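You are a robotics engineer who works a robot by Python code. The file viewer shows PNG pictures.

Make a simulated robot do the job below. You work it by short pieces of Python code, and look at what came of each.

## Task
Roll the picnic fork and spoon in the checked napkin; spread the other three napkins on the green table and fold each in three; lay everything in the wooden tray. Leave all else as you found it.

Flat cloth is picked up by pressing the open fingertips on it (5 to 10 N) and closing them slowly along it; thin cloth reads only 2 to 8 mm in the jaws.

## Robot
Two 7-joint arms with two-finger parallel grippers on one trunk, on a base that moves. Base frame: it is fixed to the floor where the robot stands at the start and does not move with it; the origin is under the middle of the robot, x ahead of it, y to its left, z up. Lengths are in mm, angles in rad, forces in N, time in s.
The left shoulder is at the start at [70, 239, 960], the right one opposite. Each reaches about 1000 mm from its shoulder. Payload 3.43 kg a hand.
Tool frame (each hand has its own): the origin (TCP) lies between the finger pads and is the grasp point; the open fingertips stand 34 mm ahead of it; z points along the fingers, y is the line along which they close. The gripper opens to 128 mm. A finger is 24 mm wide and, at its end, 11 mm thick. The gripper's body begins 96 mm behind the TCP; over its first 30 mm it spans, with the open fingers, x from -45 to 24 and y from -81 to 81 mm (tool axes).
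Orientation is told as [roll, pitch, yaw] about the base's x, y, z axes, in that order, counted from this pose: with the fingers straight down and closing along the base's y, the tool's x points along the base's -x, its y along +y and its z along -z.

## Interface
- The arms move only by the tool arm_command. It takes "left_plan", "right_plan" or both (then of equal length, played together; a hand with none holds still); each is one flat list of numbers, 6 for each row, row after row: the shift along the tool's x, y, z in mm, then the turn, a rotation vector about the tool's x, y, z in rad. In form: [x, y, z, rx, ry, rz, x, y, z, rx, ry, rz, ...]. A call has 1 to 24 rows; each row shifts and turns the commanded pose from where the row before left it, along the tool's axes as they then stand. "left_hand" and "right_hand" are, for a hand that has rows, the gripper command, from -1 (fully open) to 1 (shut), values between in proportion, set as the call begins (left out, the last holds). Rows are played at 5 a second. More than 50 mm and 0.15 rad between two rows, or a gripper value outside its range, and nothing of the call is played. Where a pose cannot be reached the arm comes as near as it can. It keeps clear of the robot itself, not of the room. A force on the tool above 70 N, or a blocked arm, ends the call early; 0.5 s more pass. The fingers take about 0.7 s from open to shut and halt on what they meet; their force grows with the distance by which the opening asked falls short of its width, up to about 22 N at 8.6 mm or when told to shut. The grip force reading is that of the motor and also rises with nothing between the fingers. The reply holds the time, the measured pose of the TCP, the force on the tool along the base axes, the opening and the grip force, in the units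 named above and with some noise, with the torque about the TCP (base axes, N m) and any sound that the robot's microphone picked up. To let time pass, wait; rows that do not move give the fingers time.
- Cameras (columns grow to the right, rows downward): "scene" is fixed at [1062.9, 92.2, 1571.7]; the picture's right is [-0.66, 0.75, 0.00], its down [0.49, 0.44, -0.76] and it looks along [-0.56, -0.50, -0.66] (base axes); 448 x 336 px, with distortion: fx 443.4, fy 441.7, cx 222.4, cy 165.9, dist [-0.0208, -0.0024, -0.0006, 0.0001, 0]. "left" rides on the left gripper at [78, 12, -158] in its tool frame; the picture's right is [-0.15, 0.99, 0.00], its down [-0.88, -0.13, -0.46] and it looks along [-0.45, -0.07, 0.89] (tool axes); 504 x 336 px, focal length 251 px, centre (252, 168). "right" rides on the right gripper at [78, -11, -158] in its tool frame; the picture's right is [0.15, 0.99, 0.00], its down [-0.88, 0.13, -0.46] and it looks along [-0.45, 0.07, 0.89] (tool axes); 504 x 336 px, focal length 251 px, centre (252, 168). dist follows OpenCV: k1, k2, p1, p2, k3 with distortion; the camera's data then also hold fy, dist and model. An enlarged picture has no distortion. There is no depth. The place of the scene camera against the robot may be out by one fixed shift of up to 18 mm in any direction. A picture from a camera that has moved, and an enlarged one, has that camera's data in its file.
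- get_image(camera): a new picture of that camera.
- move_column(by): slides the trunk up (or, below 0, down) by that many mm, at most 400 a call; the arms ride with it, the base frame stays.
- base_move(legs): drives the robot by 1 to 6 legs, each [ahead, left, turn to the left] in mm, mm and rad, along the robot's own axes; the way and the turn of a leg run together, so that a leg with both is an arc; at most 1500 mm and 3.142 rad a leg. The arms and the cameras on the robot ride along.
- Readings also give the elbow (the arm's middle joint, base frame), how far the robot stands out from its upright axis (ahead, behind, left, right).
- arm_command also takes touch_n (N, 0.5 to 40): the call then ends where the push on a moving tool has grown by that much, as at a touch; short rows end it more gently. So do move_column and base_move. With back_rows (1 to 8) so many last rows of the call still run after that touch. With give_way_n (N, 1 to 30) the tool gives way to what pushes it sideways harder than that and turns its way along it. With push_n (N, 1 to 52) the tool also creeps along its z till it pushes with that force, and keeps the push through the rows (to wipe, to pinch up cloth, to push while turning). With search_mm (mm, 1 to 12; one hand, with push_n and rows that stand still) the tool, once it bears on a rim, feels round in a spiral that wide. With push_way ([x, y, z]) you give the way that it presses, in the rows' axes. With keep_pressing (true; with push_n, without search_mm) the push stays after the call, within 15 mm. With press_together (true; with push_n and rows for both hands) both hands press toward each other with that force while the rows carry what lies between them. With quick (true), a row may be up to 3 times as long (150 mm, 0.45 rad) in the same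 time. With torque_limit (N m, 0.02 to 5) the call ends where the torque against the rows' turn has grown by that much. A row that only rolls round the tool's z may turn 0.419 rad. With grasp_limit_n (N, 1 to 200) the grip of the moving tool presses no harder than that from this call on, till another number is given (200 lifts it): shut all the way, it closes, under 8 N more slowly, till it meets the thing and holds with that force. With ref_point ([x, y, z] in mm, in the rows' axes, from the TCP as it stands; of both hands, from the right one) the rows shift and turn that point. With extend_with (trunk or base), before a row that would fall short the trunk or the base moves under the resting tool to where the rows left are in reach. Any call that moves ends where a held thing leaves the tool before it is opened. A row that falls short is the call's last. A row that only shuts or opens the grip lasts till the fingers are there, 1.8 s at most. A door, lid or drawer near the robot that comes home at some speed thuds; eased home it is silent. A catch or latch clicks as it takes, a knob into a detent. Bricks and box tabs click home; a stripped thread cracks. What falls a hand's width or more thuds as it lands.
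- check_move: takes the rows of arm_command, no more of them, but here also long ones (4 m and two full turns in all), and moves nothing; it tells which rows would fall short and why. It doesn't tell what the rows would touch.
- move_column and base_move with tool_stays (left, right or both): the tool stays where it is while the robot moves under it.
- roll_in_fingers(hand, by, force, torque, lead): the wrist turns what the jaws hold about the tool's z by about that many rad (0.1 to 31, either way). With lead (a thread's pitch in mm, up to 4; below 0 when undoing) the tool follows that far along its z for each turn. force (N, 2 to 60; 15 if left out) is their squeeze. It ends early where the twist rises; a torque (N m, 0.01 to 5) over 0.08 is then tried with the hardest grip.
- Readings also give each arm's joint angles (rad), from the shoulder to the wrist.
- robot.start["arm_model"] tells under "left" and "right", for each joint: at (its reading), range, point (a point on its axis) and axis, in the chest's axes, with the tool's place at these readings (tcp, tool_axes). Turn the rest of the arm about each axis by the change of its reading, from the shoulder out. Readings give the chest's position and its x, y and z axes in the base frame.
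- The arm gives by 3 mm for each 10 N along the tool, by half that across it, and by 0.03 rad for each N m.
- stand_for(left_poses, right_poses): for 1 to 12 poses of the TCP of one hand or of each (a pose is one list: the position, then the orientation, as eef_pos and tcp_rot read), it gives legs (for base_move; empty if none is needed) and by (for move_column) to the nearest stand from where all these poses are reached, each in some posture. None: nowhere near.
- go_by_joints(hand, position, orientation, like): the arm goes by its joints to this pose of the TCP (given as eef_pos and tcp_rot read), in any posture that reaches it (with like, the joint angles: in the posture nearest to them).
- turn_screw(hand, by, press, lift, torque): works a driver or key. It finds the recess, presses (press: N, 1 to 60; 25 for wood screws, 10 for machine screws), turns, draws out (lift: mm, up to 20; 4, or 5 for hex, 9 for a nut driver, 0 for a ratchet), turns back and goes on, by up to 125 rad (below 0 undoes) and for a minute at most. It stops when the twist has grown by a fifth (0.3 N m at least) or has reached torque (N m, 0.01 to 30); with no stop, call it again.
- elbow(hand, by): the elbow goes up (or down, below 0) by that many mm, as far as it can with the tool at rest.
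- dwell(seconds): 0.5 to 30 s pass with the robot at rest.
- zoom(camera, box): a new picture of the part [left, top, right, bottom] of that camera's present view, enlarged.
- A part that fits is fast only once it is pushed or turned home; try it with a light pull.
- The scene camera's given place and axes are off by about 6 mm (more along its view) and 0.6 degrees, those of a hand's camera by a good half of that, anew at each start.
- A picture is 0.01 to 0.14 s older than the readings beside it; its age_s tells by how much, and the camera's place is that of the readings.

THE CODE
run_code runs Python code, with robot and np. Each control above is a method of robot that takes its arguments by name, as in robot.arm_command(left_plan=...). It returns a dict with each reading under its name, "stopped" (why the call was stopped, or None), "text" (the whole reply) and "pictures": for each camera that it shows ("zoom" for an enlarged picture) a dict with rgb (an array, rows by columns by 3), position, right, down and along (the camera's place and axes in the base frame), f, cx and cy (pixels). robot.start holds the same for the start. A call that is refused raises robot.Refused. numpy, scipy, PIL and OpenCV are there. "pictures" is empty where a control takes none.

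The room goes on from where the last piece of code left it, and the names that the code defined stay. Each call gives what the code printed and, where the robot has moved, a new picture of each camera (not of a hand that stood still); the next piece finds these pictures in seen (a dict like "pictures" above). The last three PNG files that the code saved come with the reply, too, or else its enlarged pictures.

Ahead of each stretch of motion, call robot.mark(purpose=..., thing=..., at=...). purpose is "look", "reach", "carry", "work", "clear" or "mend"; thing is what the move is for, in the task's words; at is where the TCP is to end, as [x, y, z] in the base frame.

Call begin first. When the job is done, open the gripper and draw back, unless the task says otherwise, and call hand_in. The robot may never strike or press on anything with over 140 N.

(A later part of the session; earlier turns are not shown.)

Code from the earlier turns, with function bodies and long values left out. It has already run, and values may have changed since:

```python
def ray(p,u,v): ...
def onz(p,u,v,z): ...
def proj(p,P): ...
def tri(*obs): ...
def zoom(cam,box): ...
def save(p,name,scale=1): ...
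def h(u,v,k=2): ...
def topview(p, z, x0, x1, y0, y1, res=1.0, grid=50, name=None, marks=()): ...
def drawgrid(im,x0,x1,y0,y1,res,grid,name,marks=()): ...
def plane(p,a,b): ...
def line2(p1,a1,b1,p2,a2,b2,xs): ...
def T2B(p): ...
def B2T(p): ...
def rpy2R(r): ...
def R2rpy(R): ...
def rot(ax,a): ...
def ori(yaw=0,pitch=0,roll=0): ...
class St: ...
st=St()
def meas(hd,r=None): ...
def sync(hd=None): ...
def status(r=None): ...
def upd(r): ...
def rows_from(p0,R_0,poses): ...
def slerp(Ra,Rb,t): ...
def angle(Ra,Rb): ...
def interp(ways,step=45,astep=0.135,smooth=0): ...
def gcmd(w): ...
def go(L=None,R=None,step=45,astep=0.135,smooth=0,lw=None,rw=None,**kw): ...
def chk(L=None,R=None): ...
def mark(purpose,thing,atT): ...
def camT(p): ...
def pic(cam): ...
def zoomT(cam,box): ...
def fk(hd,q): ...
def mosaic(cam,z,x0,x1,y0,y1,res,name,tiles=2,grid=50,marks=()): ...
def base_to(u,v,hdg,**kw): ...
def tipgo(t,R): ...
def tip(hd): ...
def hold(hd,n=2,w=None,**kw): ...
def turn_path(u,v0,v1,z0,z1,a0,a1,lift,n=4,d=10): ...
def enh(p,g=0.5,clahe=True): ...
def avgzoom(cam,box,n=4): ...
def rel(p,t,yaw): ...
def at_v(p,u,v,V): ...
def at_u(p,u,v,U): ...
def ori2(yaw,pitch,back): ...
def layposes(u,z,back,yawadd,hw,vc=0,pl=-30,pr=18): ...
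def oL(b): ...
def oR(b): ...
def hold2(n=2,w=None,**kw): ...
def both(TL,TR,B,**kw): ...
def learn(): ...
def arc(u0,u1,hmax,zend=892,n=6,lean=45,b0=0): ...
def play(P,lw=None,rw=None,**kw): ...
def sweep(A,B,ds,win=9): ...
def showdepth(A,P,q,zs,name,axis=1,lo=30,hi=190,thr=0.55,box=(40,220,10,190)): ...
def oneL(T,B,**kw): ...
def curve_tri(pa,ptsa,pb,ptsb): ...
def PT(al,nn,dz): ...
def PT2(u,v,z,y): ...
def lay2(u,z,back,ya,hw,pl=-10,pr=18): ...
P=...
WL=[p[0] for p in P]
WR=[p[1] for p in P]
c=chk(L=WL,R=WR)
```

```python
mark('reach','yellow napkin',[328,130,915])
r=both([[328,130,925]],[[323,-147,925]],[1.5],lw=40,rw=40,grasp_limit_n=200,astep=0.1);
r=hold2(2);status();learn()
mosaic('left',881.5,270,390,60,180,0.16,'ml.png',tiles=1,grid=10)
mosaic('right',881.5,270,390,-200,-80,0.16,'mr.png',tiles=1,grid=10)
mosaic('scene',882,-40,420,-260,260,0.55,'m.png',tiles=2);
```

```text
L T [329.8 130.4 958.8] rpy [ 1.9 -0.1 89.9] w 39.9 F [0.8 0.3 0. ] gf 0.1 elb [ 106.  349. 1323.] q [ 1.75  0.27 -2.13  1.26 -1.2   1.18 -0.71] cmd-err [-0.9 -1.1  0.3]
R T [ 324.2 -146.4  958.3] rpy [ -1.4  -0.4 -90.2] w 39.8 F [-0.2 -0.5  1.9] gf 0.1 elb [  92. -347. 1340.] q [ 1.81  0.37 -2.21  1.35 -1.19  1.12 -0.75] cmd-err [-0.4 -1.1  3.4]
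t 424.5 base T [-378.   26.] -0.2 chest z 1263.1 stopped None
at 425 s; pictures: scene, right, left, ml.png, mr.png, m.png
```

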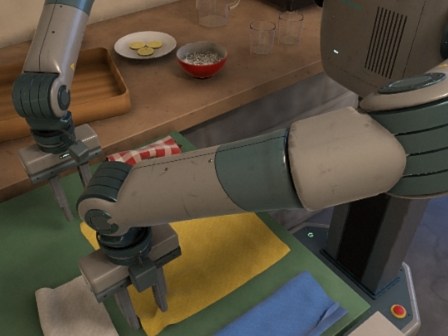

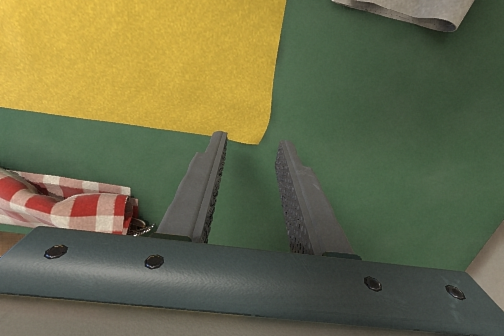

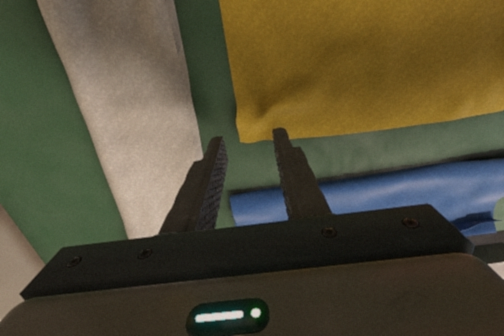

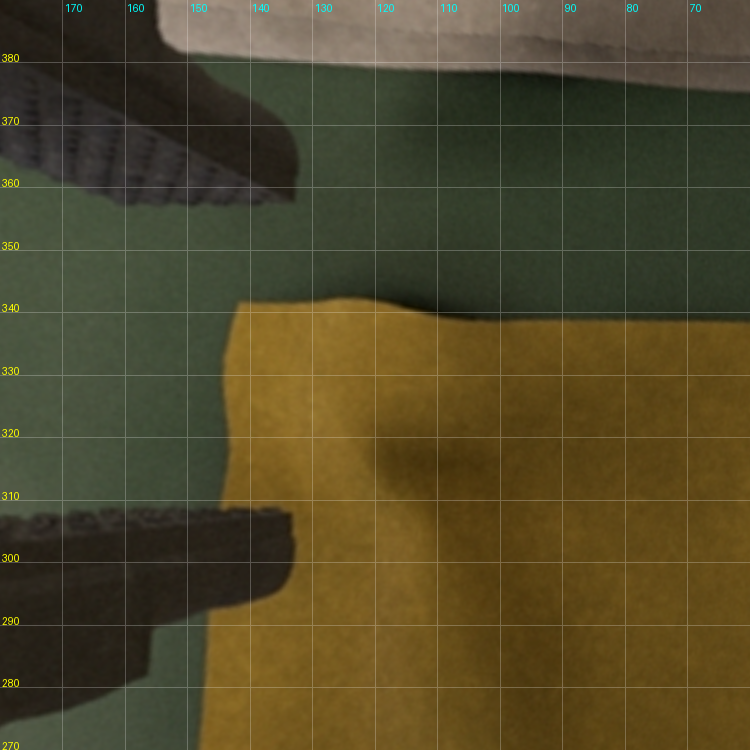

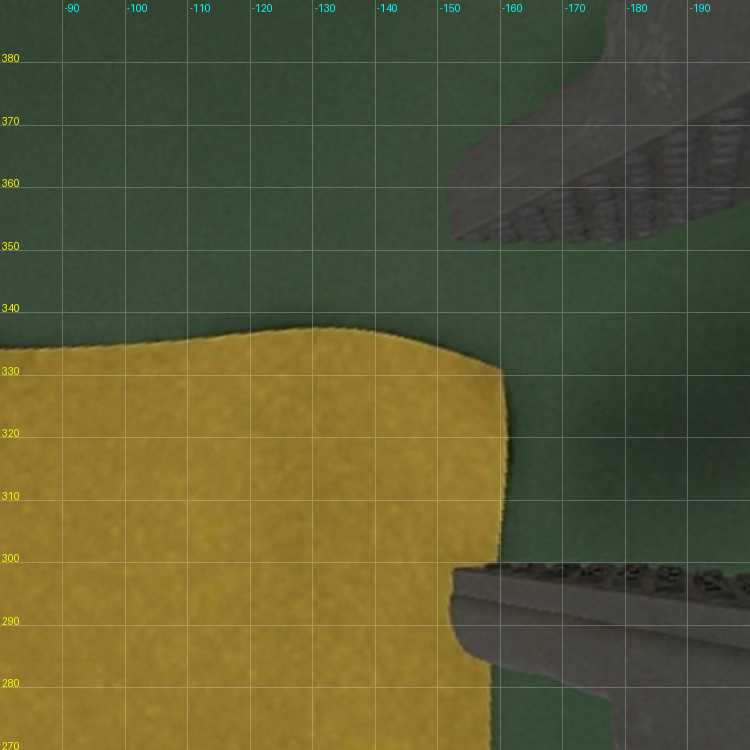

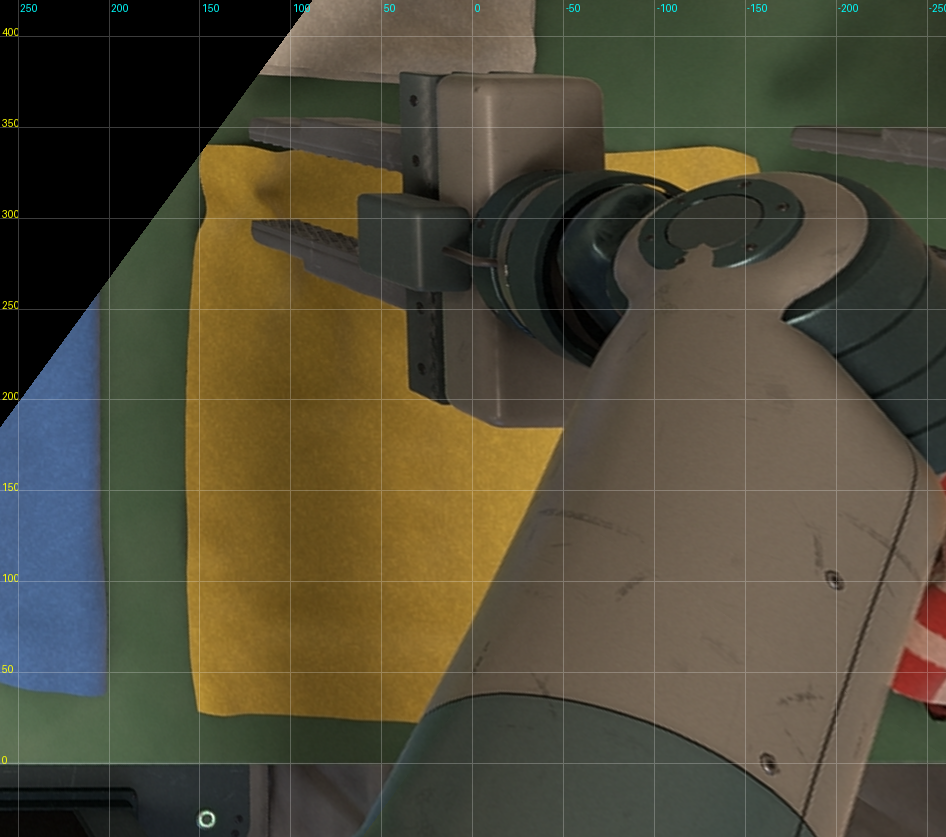

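```python
mark('work','yellow napkin',[330,131,915])
r=both([[330,131,896],[330,131,883]],[[324,-146,896],[324,-146,883]],[1.5,1.5],step=35)
r=hold2(4,push_n=6);status()
r=hold2(7,w=0,push_n=6,grasp_limit_n=20);status()
a=enh(avgzoom('left',[190,80,310,160],2),0.7);b=enh(avgzoom('right',[190,80,310,160],2),0.7)
save(np.hstack([a,b]),'z.png')
mosaic('scene',882,-40,420,-260,260,0.55,'m.png',tiles=2);
```

```text
L T [330.2 130.1 914.8] rpy [ 1.4 -0.1 90. ] w 40.0 F [1.6 0.6 5.5] gf 0.0 elb [ 110.  343. 1295.] q [ 1.69  0.26 -2.14  1.23 -1.24  1.12 -0.71] cmd-err [0. 0. 0.]
R T [ 324.7 -147.2  914.5] rpy [ -1.3  -0.4 -90.3] w 39.8 F [-1.1 -1.5  8.1] gf 0.1 elb [  98. -347. 1302.] q [ 1.71  0.37 -2.17  1.31 -1.26  1.1  -0.74] cmd-err [0. 0. 0.]
t 427.2 base T [-378.   26.] -0.2 chest z 1263.6 stopped None
L T [329.9 129.5 915.2] rpy [ 1.6 -0.1 90. ] w 2.1 F [-0.3  0.   5.7] gf 21.9 elb [ 110.  343. 1295.] q [ 1.69  0.26 -2.14  1.23 -1.24  1.13 -0.71] cmd-err [0. 0. 0.]
R T [ 324.8 -146.4  914.9] rpy [ -1.2  -0.3 -90.3] w 2.1 F [ 0.4 -0.5  4.7] gf 21.9 elb [  98. -347. 1302.] q [ 1.71  0.37 -2.17  1.31 -1.27  1.1  -0.74] cmd-err [0. 0. 0.]
t 429.0 base T [-378.   26.] -0.2 chest z 1263.4 stopped None
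at 429 s; pictures: scene, right, left, z.png, m.png
```

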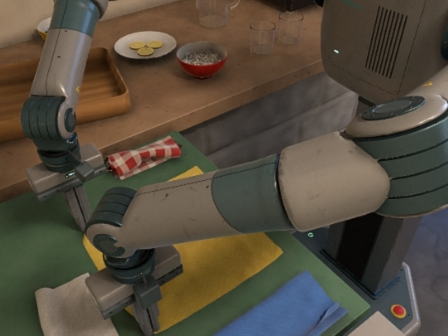

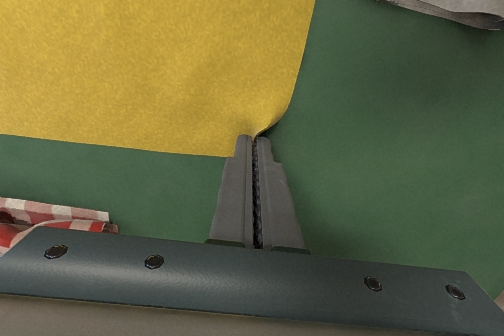

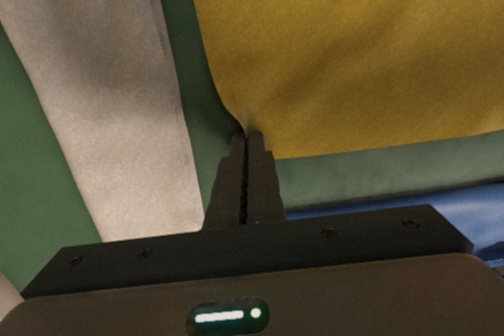

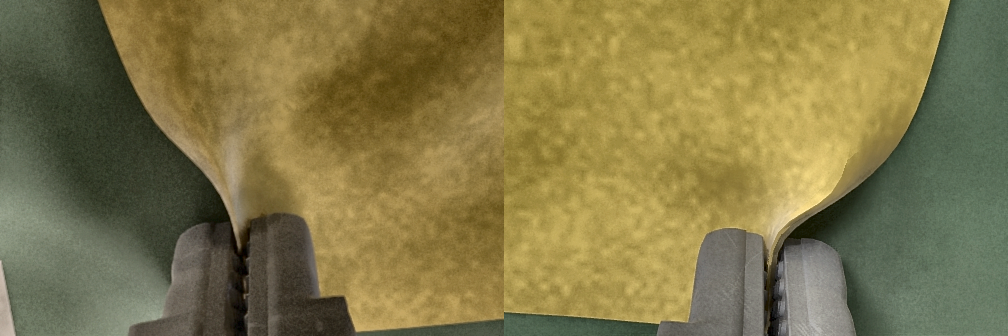

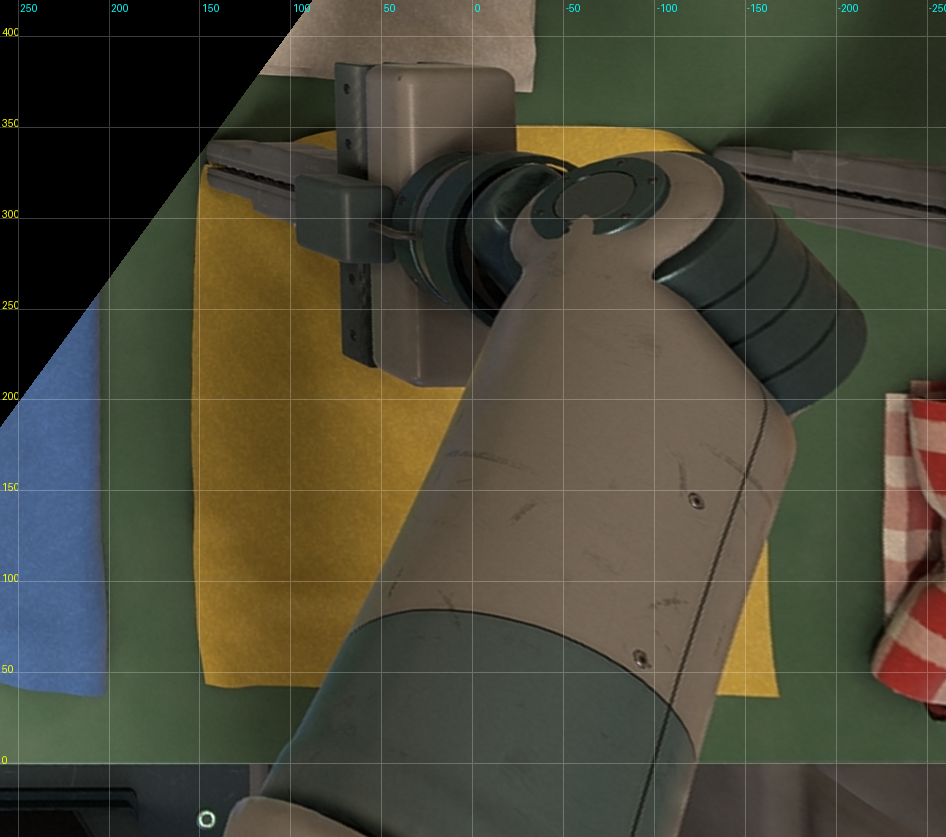

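```python
A=arc(330,183,64,zend=893,n=7,lean=45,b0=1.5)
TL=[[u,130+2*(i+1)/7,z] for i,(u,z,b) in enumerate(A)];TR=[[u-5,-146.5-4*(i+1)/7,z] for i,(u,z,b) in enumerate(A)];B=[b for u,z,b in A]
mark('work','yellow napkin',[160,132,917])
TL2=[[182,132,895],[178,132,898],[165,132,899],[148,132,901]];TR2=[[u-5,-150.5,z] for u,v,z in TL2];B2=[-45,-44,-41,-35]
c=chk(L=[tipgo(t,oL(b)) for t,b in zip(TL+TL2,B+B2)],R=[tipgo(t,oR(b)) for t,b in zip(TR+TR2,B+B2)])
if 'every row' in c['text']:
    r=both(TL,TR,B,step=30,astep=0.11);status();print(tip('left'),tip('right'))
    mosaic('scene',884,-10,400,-220,220,0.47,'m.png',tiles=2)
```

```text
every row is in reach
L T [157.6 131.1 914.4] rpy [-44.9  -0.1  89.9] w 2.1 F [ 3.2 -2.4 -2.2] gf 21.8 elb [  98.  394. 1266.] q [ 1.64  0.37 -2.29  2.34 -2.72  1.51  0.71] cmd-err [ 0.5 -0.1  2.9]
R T [ 153.4 -153.   918.4] rpy [ 44.7  -0.1 -89.7] w 2.0 F [-1.4  0.8  0.5] gf 21.9 elb [  49. -451. 1234.] q [ 1.55  0.64 -2.2   2.4  -2.83  1.49  0.49] cmd-err [0.1 1.5 2.1]
t 432.6 base T [-378.   25.] -0.2 chest z 1261.0 stopped None
[181.57091828 131.06008994 890.32482697] [ 177.31668378 -152.97322107  894.22898805]
at 433 s; pictures: scene, right, left, m.png
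```

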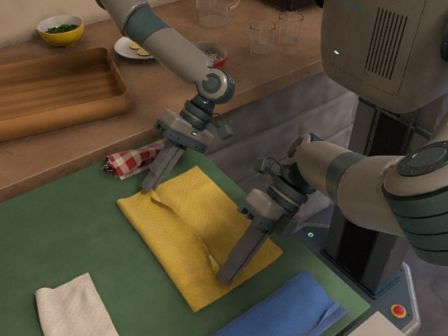

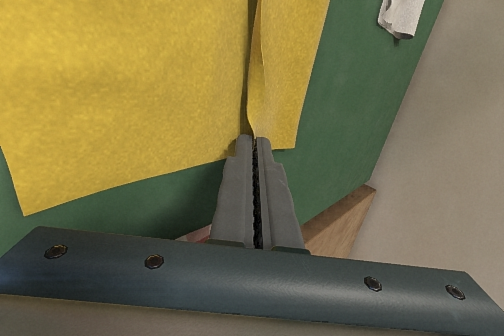

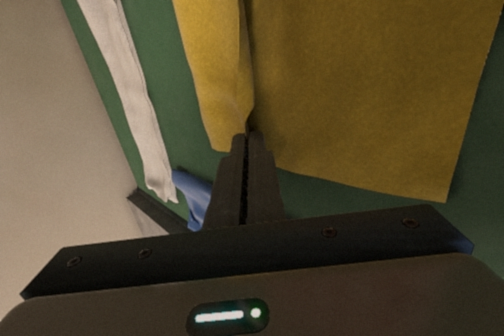

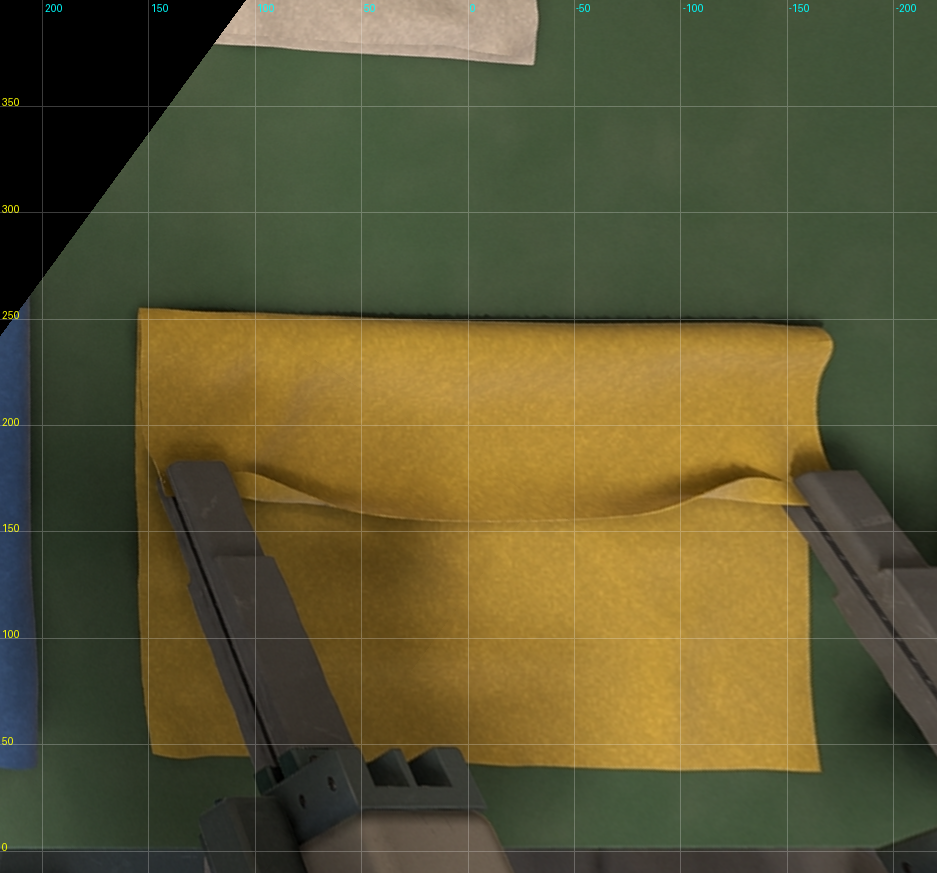

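```python
learn()
mark('clear','yellow napkin',[120,132,935])
TL2=[[182,132,893],[180,132,896],[176,132,898],[163,132,899],[146,132,902]];TR2=[[u-5,-152,z] for u,v,z in TL2];B2=[-45,-45,-44,-41,-34]
r=both(TL2,TR2,B2,lw=14,rw=14,grasp_limit_n=200)
mosaic('scene',884,-10,400,-220,220,0.47,'m.png',tiles=2)
TL3=[[125,133,925],[85,134,935],[54,134,920]];TR3=[[120,-152,925],[80,-152,935],[48,-151,920]];B3=[-24,-10,-1.5]
c=chk(L=[tipgo(t,oL(b)) for t,b in zip(TL3,B3)],R=[tipgo(t,oR(b)) for t,b in zip(TR3,B3)])
status()
```

```text
every row is in reach
L T [127.8 132.1 930.7] rpy [-33.9   0.1  89.8] w 14.0 F [ 1.9 -1.7 -1.6] gf 0.1 elb [  92.  409. 1298.] q [ 1.7   0.41 -2.22  2.38 -2.48  1.39  0.64] cmd-err [-0.3 -0.2  2.4]
R T [ 122.1 -152.3  930.4] rpy [ 33.9  -0.1 -89.7] w 14.0 F [-0.5  0.8  0.5] gf 0.0 elb [  48. -455. 1266.] q [ 1.63  0.65 -2.16  2.45 -2.57  1.41  0.45] cmd-err [-0.   1.8  1.9]
t 434.2 base T [-378.   25.] -0.2 chest z 1263.4 stopped None
at 434 s; pictures: scene, right, left, m.png
```

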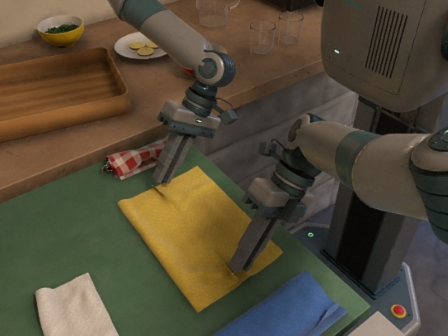

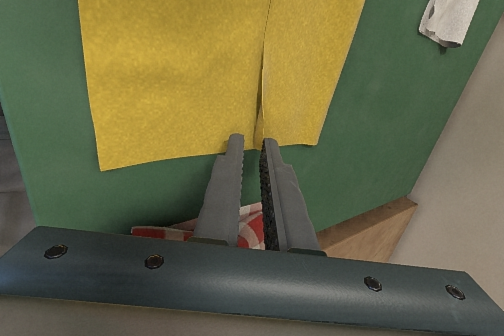

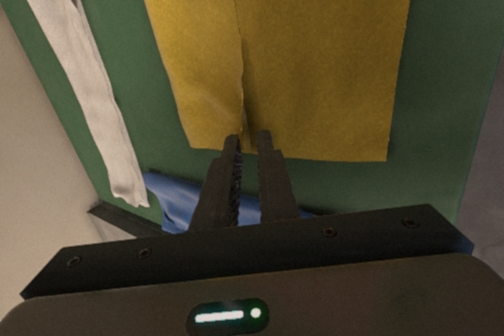

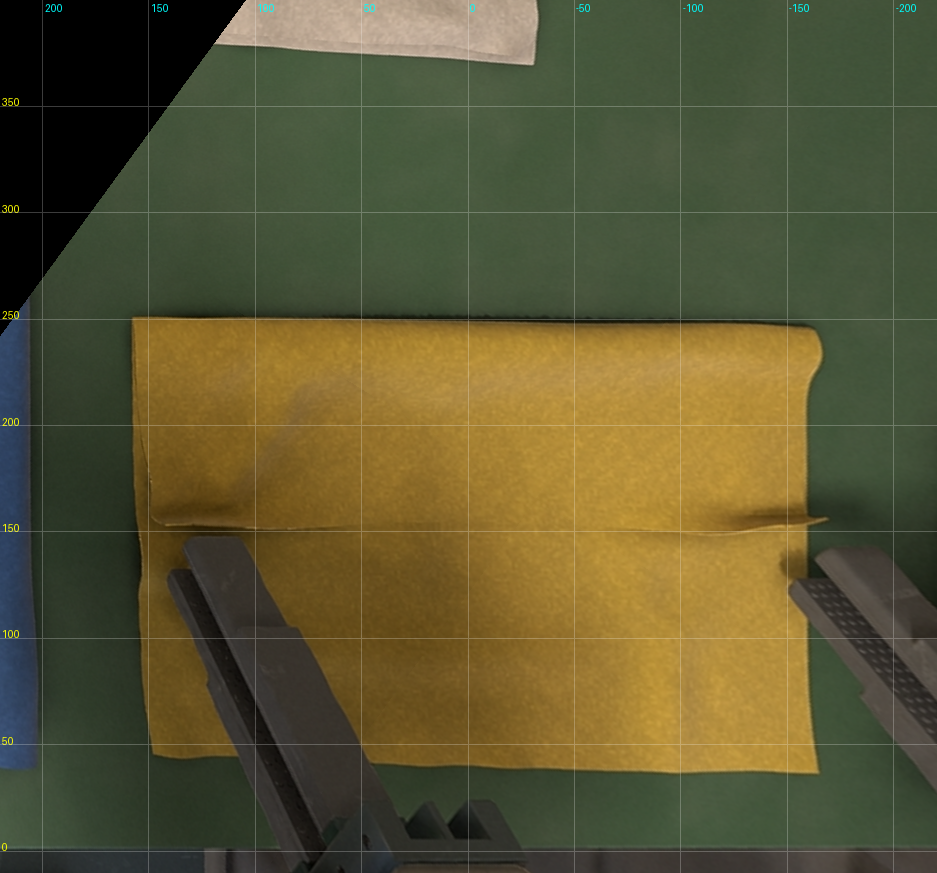

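```python
mark('reach','yellow napkin',[54,134,915])
r=both(TL3,TR3,B3,lw=40,rw=40,grasp_limit_n=200,smooth=1)
r=hold2(2);status();learn()
mosaic('left',881.5,-10,110,70,190,0.16,'ml.png',tiles=1,grid=10)
mosaic('right',881.5,-10,110,-200,-80,0.16,'mr.png',tiles=1,grid=10);
```

```text
L T [ 54.2 134.  953.9] rpy [-1.4  0.  89.9] w 40.0 F [ 1.2 -0.5 -0.6] gf 0.0 elb [  74.  432. 1350.] q [ 1.84  0.48 -2.13  2.3  -1.71  1.1   0.22] cmd-err [-0.6 -0.1  3. ]
R T [  47.4 -151.8  954.6] rpy [  1.5   0.1 -89.6] w 40.0 F [-0.1 -0.1  1.1] gf 0.0 elb [  38. -463. 1325.] q [ 1.8   0.67 -2.09  2.37 -1.75  1.18  0.11] cmd-err [-0.1  2.3  1.5]
t 436.9 base T [-378.   26.] -0.2 chest z 1262.3 stopped None
at 437 s; pictures: scene, right, left, ml.png, mr.png
```

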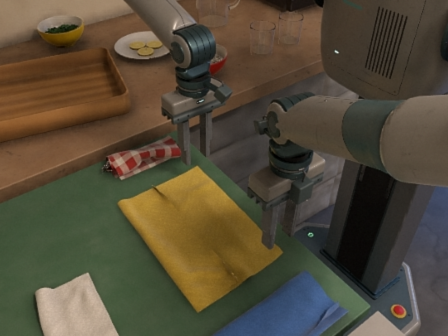

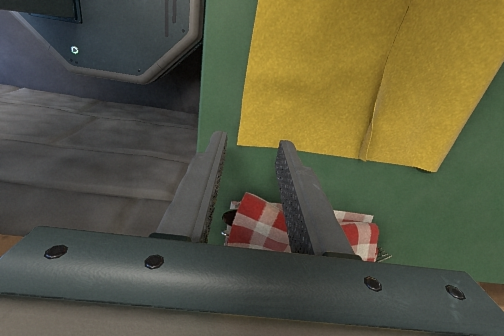

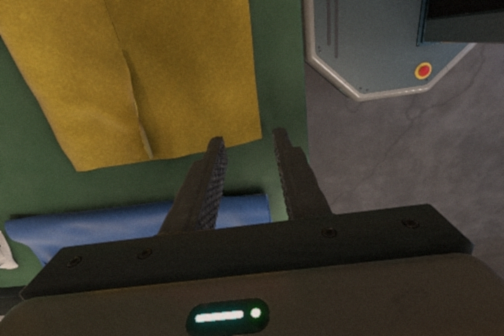

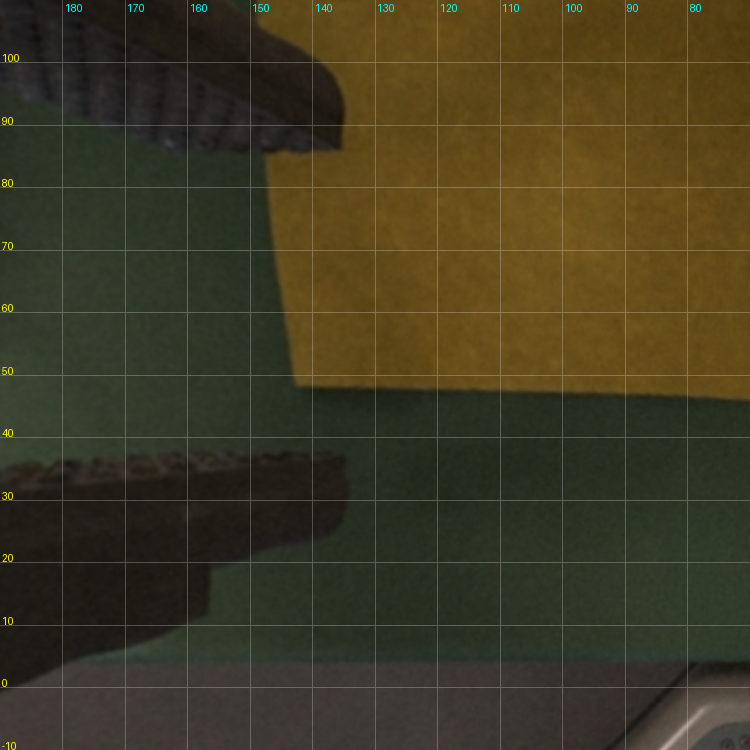

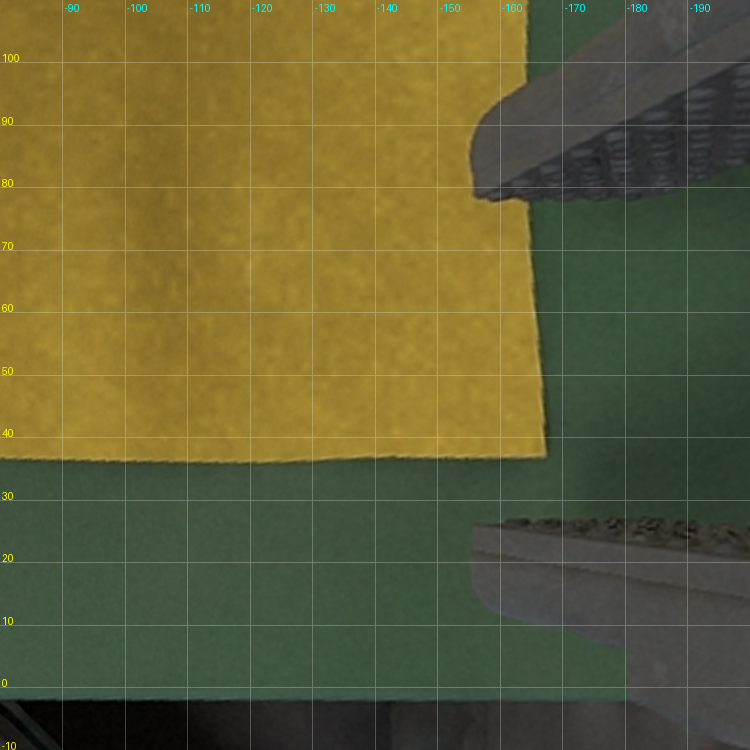

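```python
mark('work','yellow napkin',[56,131,915])
r=both([[56,131,895],[56,131,883]],[[48,-152,895],[48,-152,883]],[-1.5,-1.5],step=35)
r=hold2(4,push_n=6);status()
r=hold2(7,w=0,push_n=6,grasp_limit_n=20);status()
a=enh(avgzoom('left',[190,80,310,160],2),0.7);b=enh(avgzoom('right',[190,80,310,160],2),0.7)
save(np.hstack([a,b]),'z.png')
mosaic('scene',884,-10,400,-220,220,0.47,'m.png',tiles=2);
```

```text
L T [ 54.9 131.5 914.8] rpy [-1.4 -0.1 89.8] w 40.0 F [2.  2.5 7.4] gf 0.1 elb [  84.  422. 1320.] q [ 1.76  0.45 -2.17  2.26 -1.8   1.08  0.25] cmd-err [0. 0. 0.]
R T [  46.4 -151.9  914.7] rpy [  1.4   0.  -89.6] w 40.0 F [-0.6 -1.8  6.9] gf 0.1 elb [  44. -459. 1294.] q [ 1.71  0.66 -2.12  2.34 -1.86  1.16  0.13] cmd-err [0. 0. 0.]
t 439.2 base T [-378.   26.] -0.2 chest z 1262.0 stopped None
L T [ 54.9 130.8 915.1] rpy [-1.4  0.  89.8] w 2.1 F [ 0.5 -0.2  6. ] gf 22.1 elb [  84.  422. 1320.] q [ 1.76  0.45 -2.17  2.26 -1.8   1.08  0.25] cmd-err [0. 0. 0.]
R T [  47.  -151.4  915. ] rpy [  1.5   0.1 -89.6] w 2.1 F [0.  0.4 6.1] gf 21.8 elb [  44. -459. 1294.] q [ 1.71  0.66 -2.12  2.34 -1.86  1.16  0.13] cmd-err [0. 0. 0.]
t 440.9 base T [-378.   25.] -0.2 chest z 1261.7 stopped None
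at 441 s; pictures: scene, right, left, z.png, m.png
```

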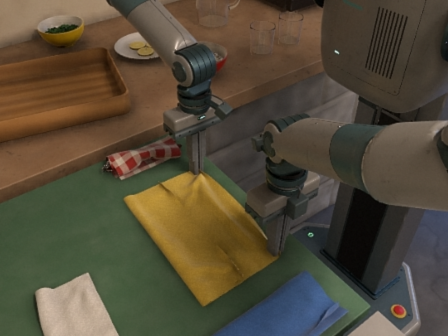

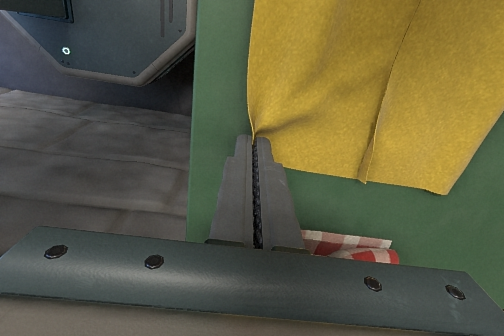

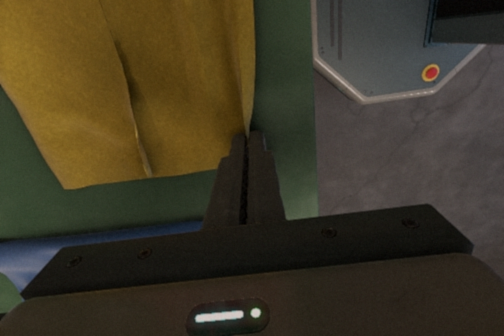

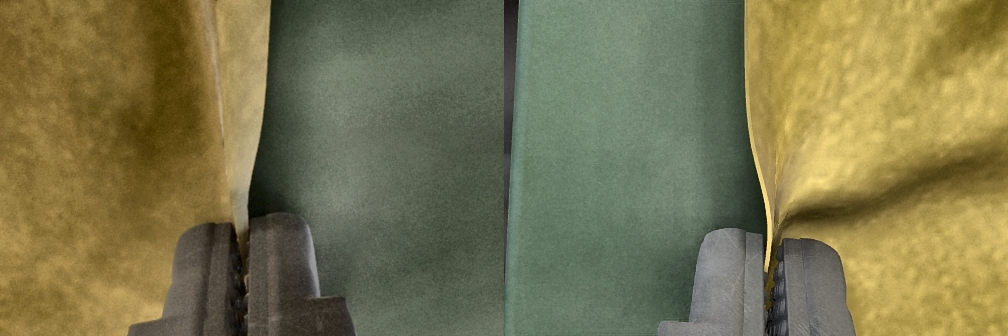

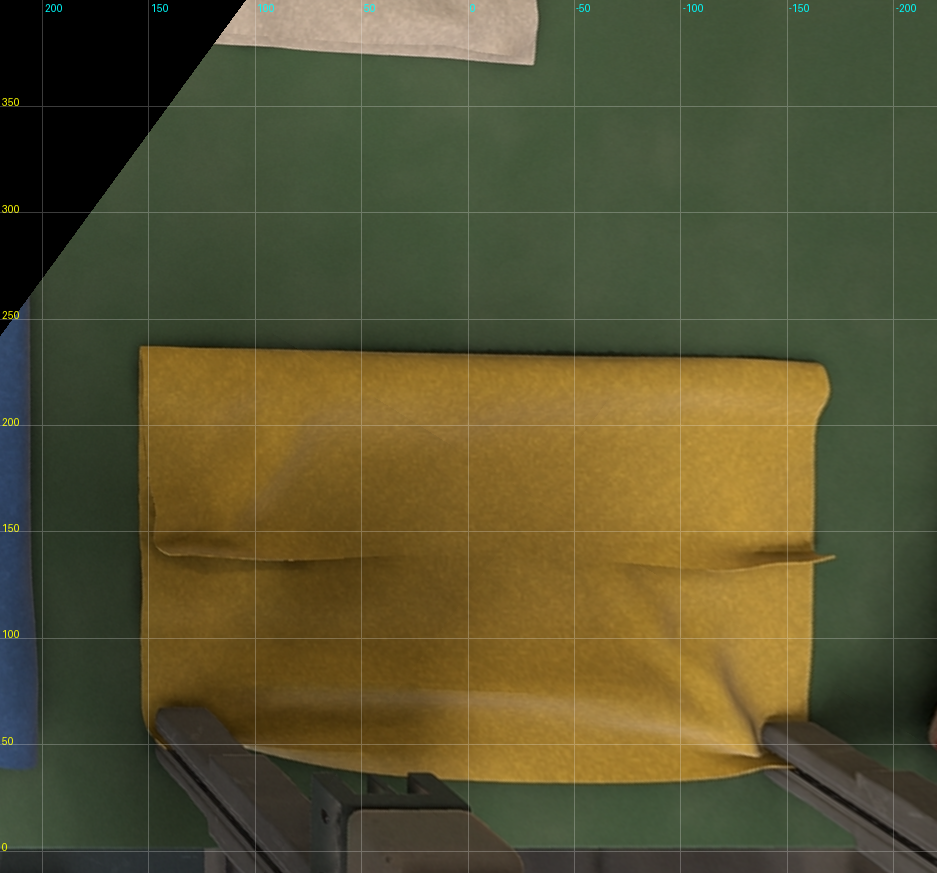

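```python
A=arc(55,203,64,zend=897,n=7,lean=42,b0=-1.5)
TL=[[u,131+2*(i+1)/7,z] for i,(u,z,b) in enumerate(A)];TR=[[u-8+3*(i+1)/7,-151.5,z] for i,(u,z,b) in enumerate(A)];B=[b for u,z,b in A]
mark('work','yellow napkin',[226,133,922])
TL2=[[204,133,898],[206,133,901],[210,133,903],[222,133,904],[238,133,906]];TR2=[[u-5,-151.5,z] for u,v,z in TL2];B2=[42,42,41,38,32]
c=chk(L=[tipgo(t,oL(b)) for t,b in zip(TL+TL2,B+B2)],R=[tipgo(t,oR(b)) for t,b in zip(TR+TR2,B+B2)])
if 'every row' in c['text']:
    r=both(TL,TR,B,step=30,astep=0.11);status();print(tip('left'),tip('right'))
    mosaic('scene',886,40,320,-220,220,0.47,'m.png',tiles=2)
    mosaic('left',886,80,280,-20,200,0.25,'ml.png',tiles=1,grid=20)
    mosaic('right',886,80,280,-200,20,0.25,'mr.png',tiles=1,grid=20)
```

```text
every row is in reach
L T [225.2 133.4 922.3] rpy [41.9  0.1 90. ] w 2.1 F [ 0.6  0.3 -1.1] gf 22.2 elb [ 115.  310. 1222.] q [ 1.51  0.18 -2.    0.91 -0.89  1.76 -0.92] cmd-err [-0.  -0.5  3. ]
R T [ 220.8 -149.4  921.7] rpy [-42.2  -0.2 -90. ] w 2.0 F [ 0.5 -0.7  2.6] gf 22.1 elb [ 106. -316. 1224.] q [ 1.51  0.3  -1.98  0.99 -0.94  1.78 -0.95] cmd-err [-0.1  0.2  2. ]
t 444.2 base T [-378.   25.] -0.2 chest z 1262.6 stopped None
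[202.49578821 133.34831849 896.98680718] [ 197.93710205 -149.49137072  896.50068035]
at 444 s; pictures: scene, right, left, m.png, ml.png, mr.png
```

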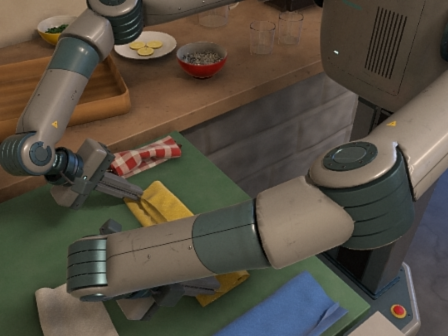

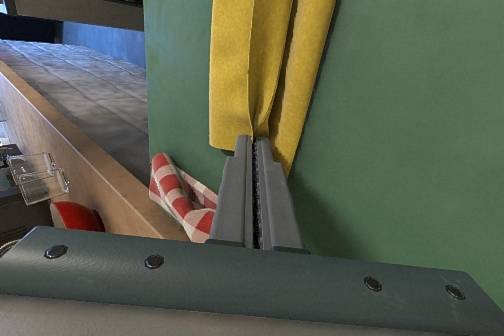

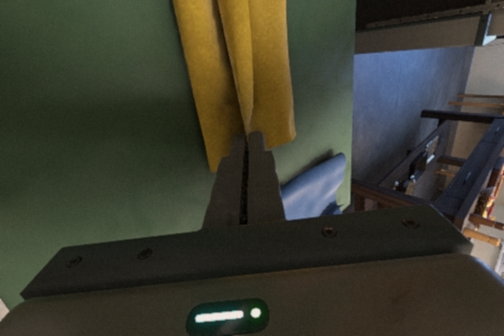

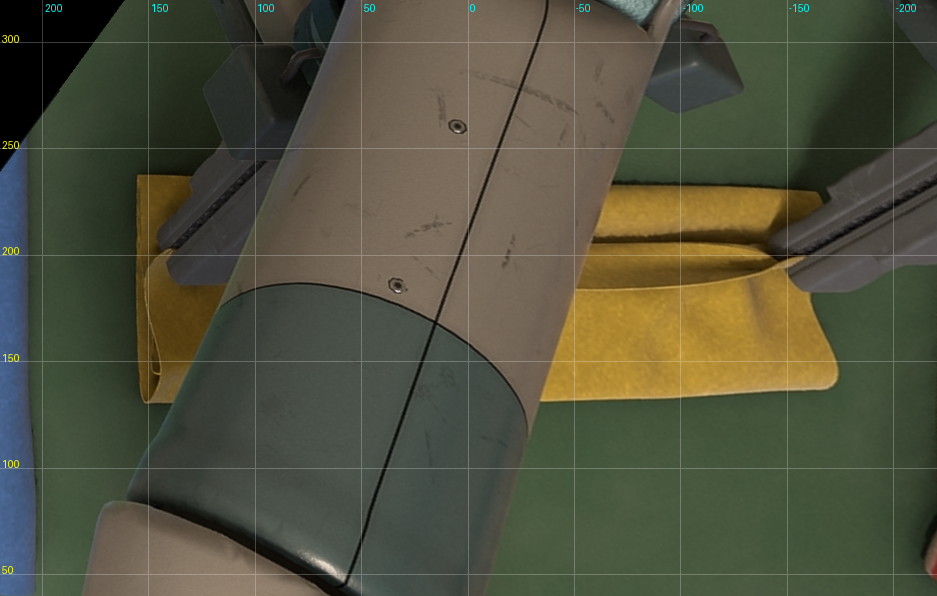

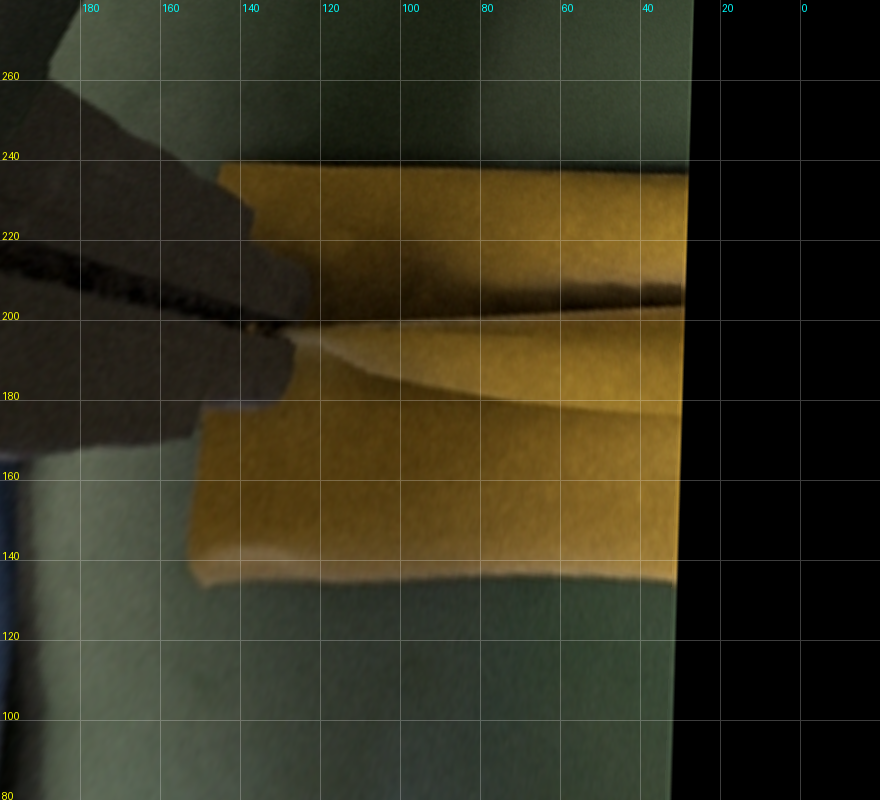

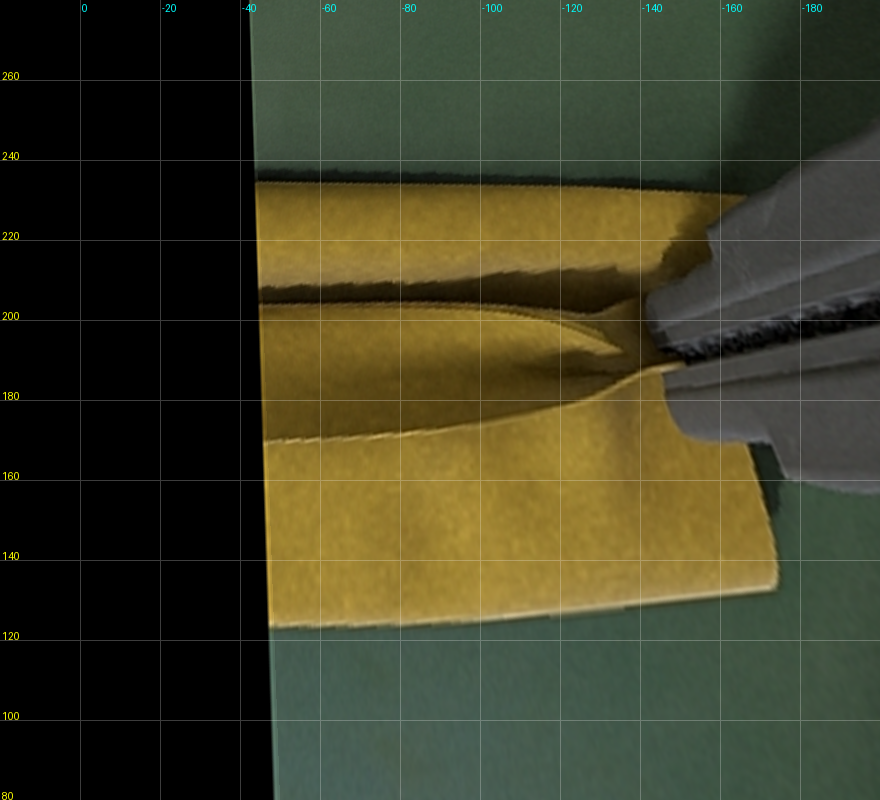

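```python
learn()
mark('clear','yellow napkin',[255,133,935])
TL2=[[204,133,897],[206,133,900],[210,133,902],[222,133,902],[240,133,903]];TR2=[[u-5,-149.5,z] for u,v,z in TL2];B2=[42,42,41,38,30]
r=both(TL2,TR2,B2,lw=14,rw=14,grasp_limit_n=200);status()
mosaic('scene',886,40,320,-220,220,0.47,'m.png',tiles=2)
mosaic('left',886,80,280,-20,200,0.25,'ml.png',tiles=1,grid=20)
mosaic('right',886,80,280,-200,20,0.25,'mr.png',tiles=1,grid=20);
```

```text
L T [257.  133.1 932.2] rpy [30.2 -0.1 90.5] w 14.0 F [-0.1  1.2 -0.4] gf 0.1 elb [ 115.  327. 1251.] q [ 1.57  0.22 -2.    1.01 -0.98  1.61 -0.87] cmd-err [ 0.  -0.6  3.3]
R T [ 251.5 -149.8  931.7] rpy [-30.2  -0.3 -90.1] w 14.0 F [ 0.3 -1.8  2. ] gf 0.0 elb [ 104. -331. 1255.] q [ 1.58  0.34 -2.    1.09 -1.03  1.61 -0.91] cmd-err [0.3 0.5 2.8]
t 446.5 base T [-378.   26.] -0.2 chest z 1263.4 stopped None
at 446 s; pictures: scene, right, left, m.png, ml.png, mr.png
```

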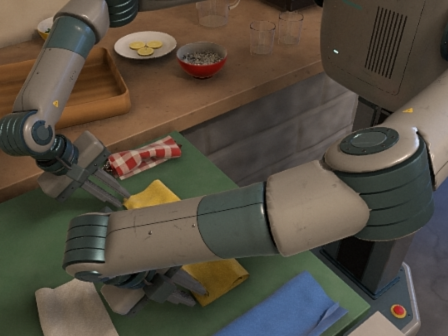

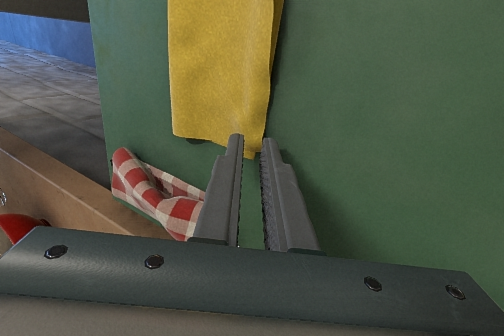

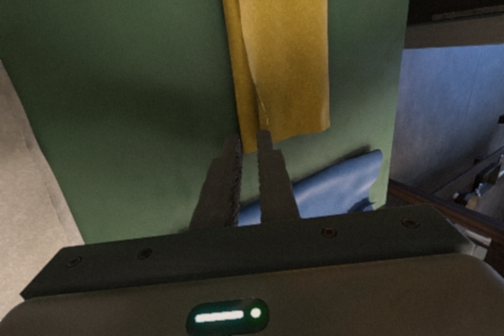

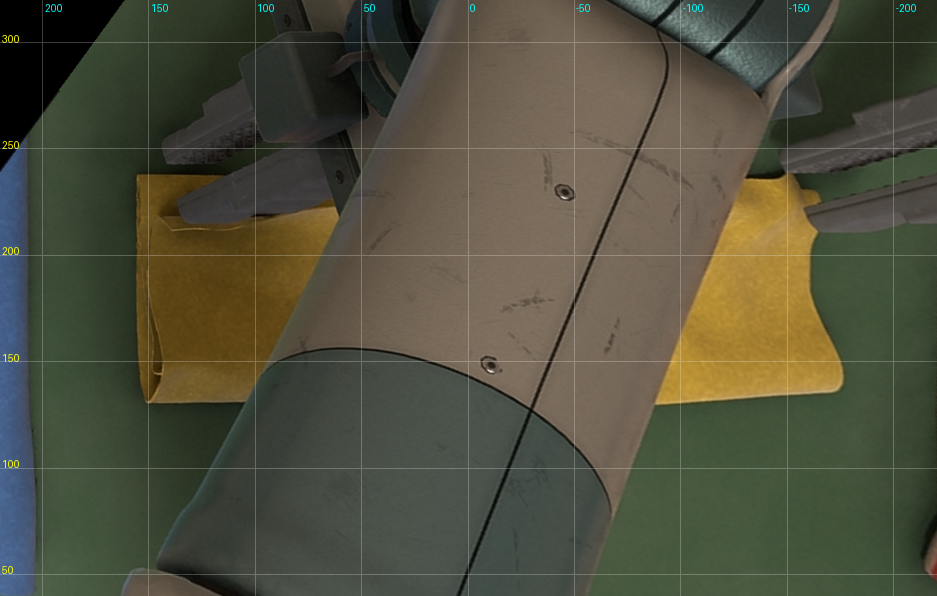

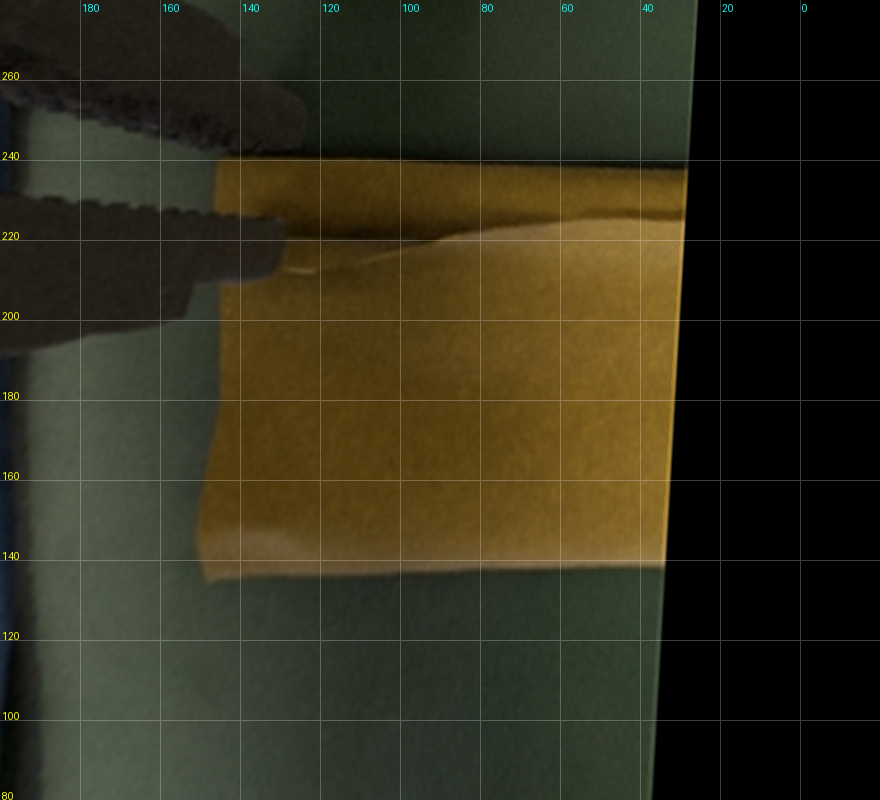

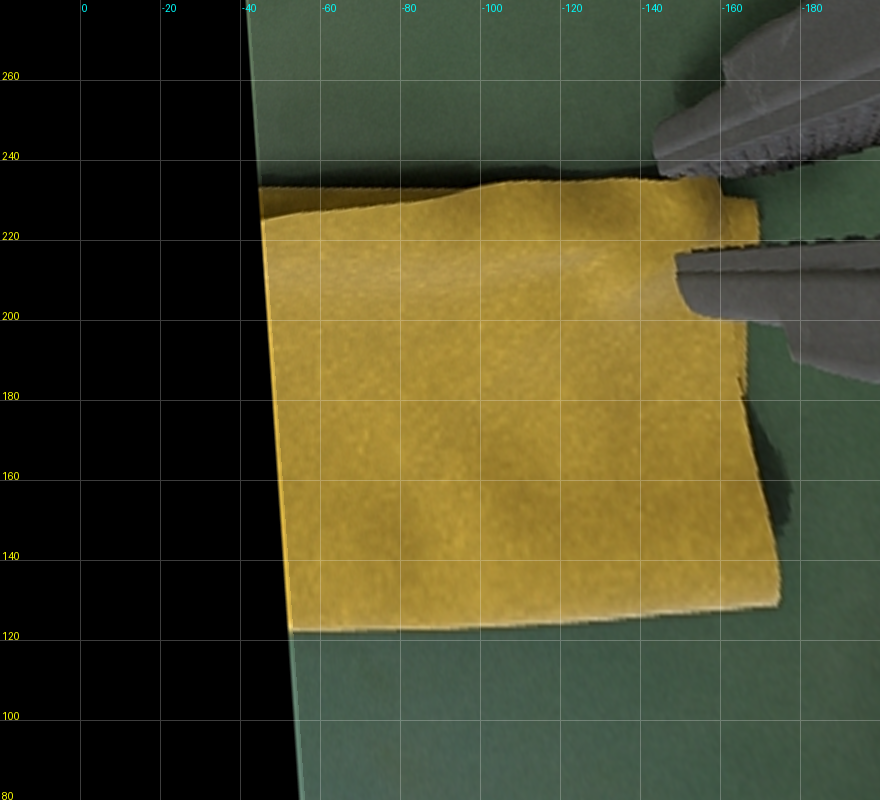

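```python
mark('reach','yellow napkin',[184,139,960])
WL=[tipgo([245,138,930],oL(20)),tipgo([215,140,950],ori(45,0,0)),tipgo(np.array([184,139,930])+st.off['left'],ori(0,0,-2.5))]
WR=[tipgo([240,-152,930],oR(20)),tipgo([212,-155,950],ori(-45,0,0)),tipgo(np.array([181,-155,930])+st.off['right'],ori(0,0,2.5))]
c=chk(L=WL,R=WR)
if 'every row' in c['text']:
    r=go(L=WL+[WL[-1]],R=WR+[WR[-1]],smooth=1,lw=40,rw=40,grasp_limit_n=200);status();learn()
    mosaic('scene',886,40,320,-220,220,0.47,'m.png',tiles=2)
    TS=avgzoom('scene',[0,30,160,150],4);save(enh(TS,0.8),'ts.png',2)
    print(st.last['stands out'])
```

```text
every row is in reach
L T [183.9 140.5 964.3] rpy [-2.4  0.   0.3] w 40.0 F [ 0.7 -0.5  0. ] gf 0.1 elb [  72.  448. 1322.] q [ 1.76  0.52 -2.    1.9  -1.51  1.16 -1.81] cmd-err [ 0.1 -0.6  2.7]
R T [ 180.9 -156.3  963.5] rpy [ 2.3  0.1 -0.2] w 40.0 F [ 0.2 -0.5  0.5] gf 0.1 elb [  44. -457. 1310.] q [ 1.74  0.66 -1.98  1.94 -1.54  1.2  -1.9 ] cmd-err [-0.1  0.   2.5]
t 450.4 base T [-378.   26.] -0.2 chest z 1263.4 stopped None
[610.0, 300.0, 510.0, 560.0]
at 450 s; pictures: scene, right, left, m.png, ts.png
```

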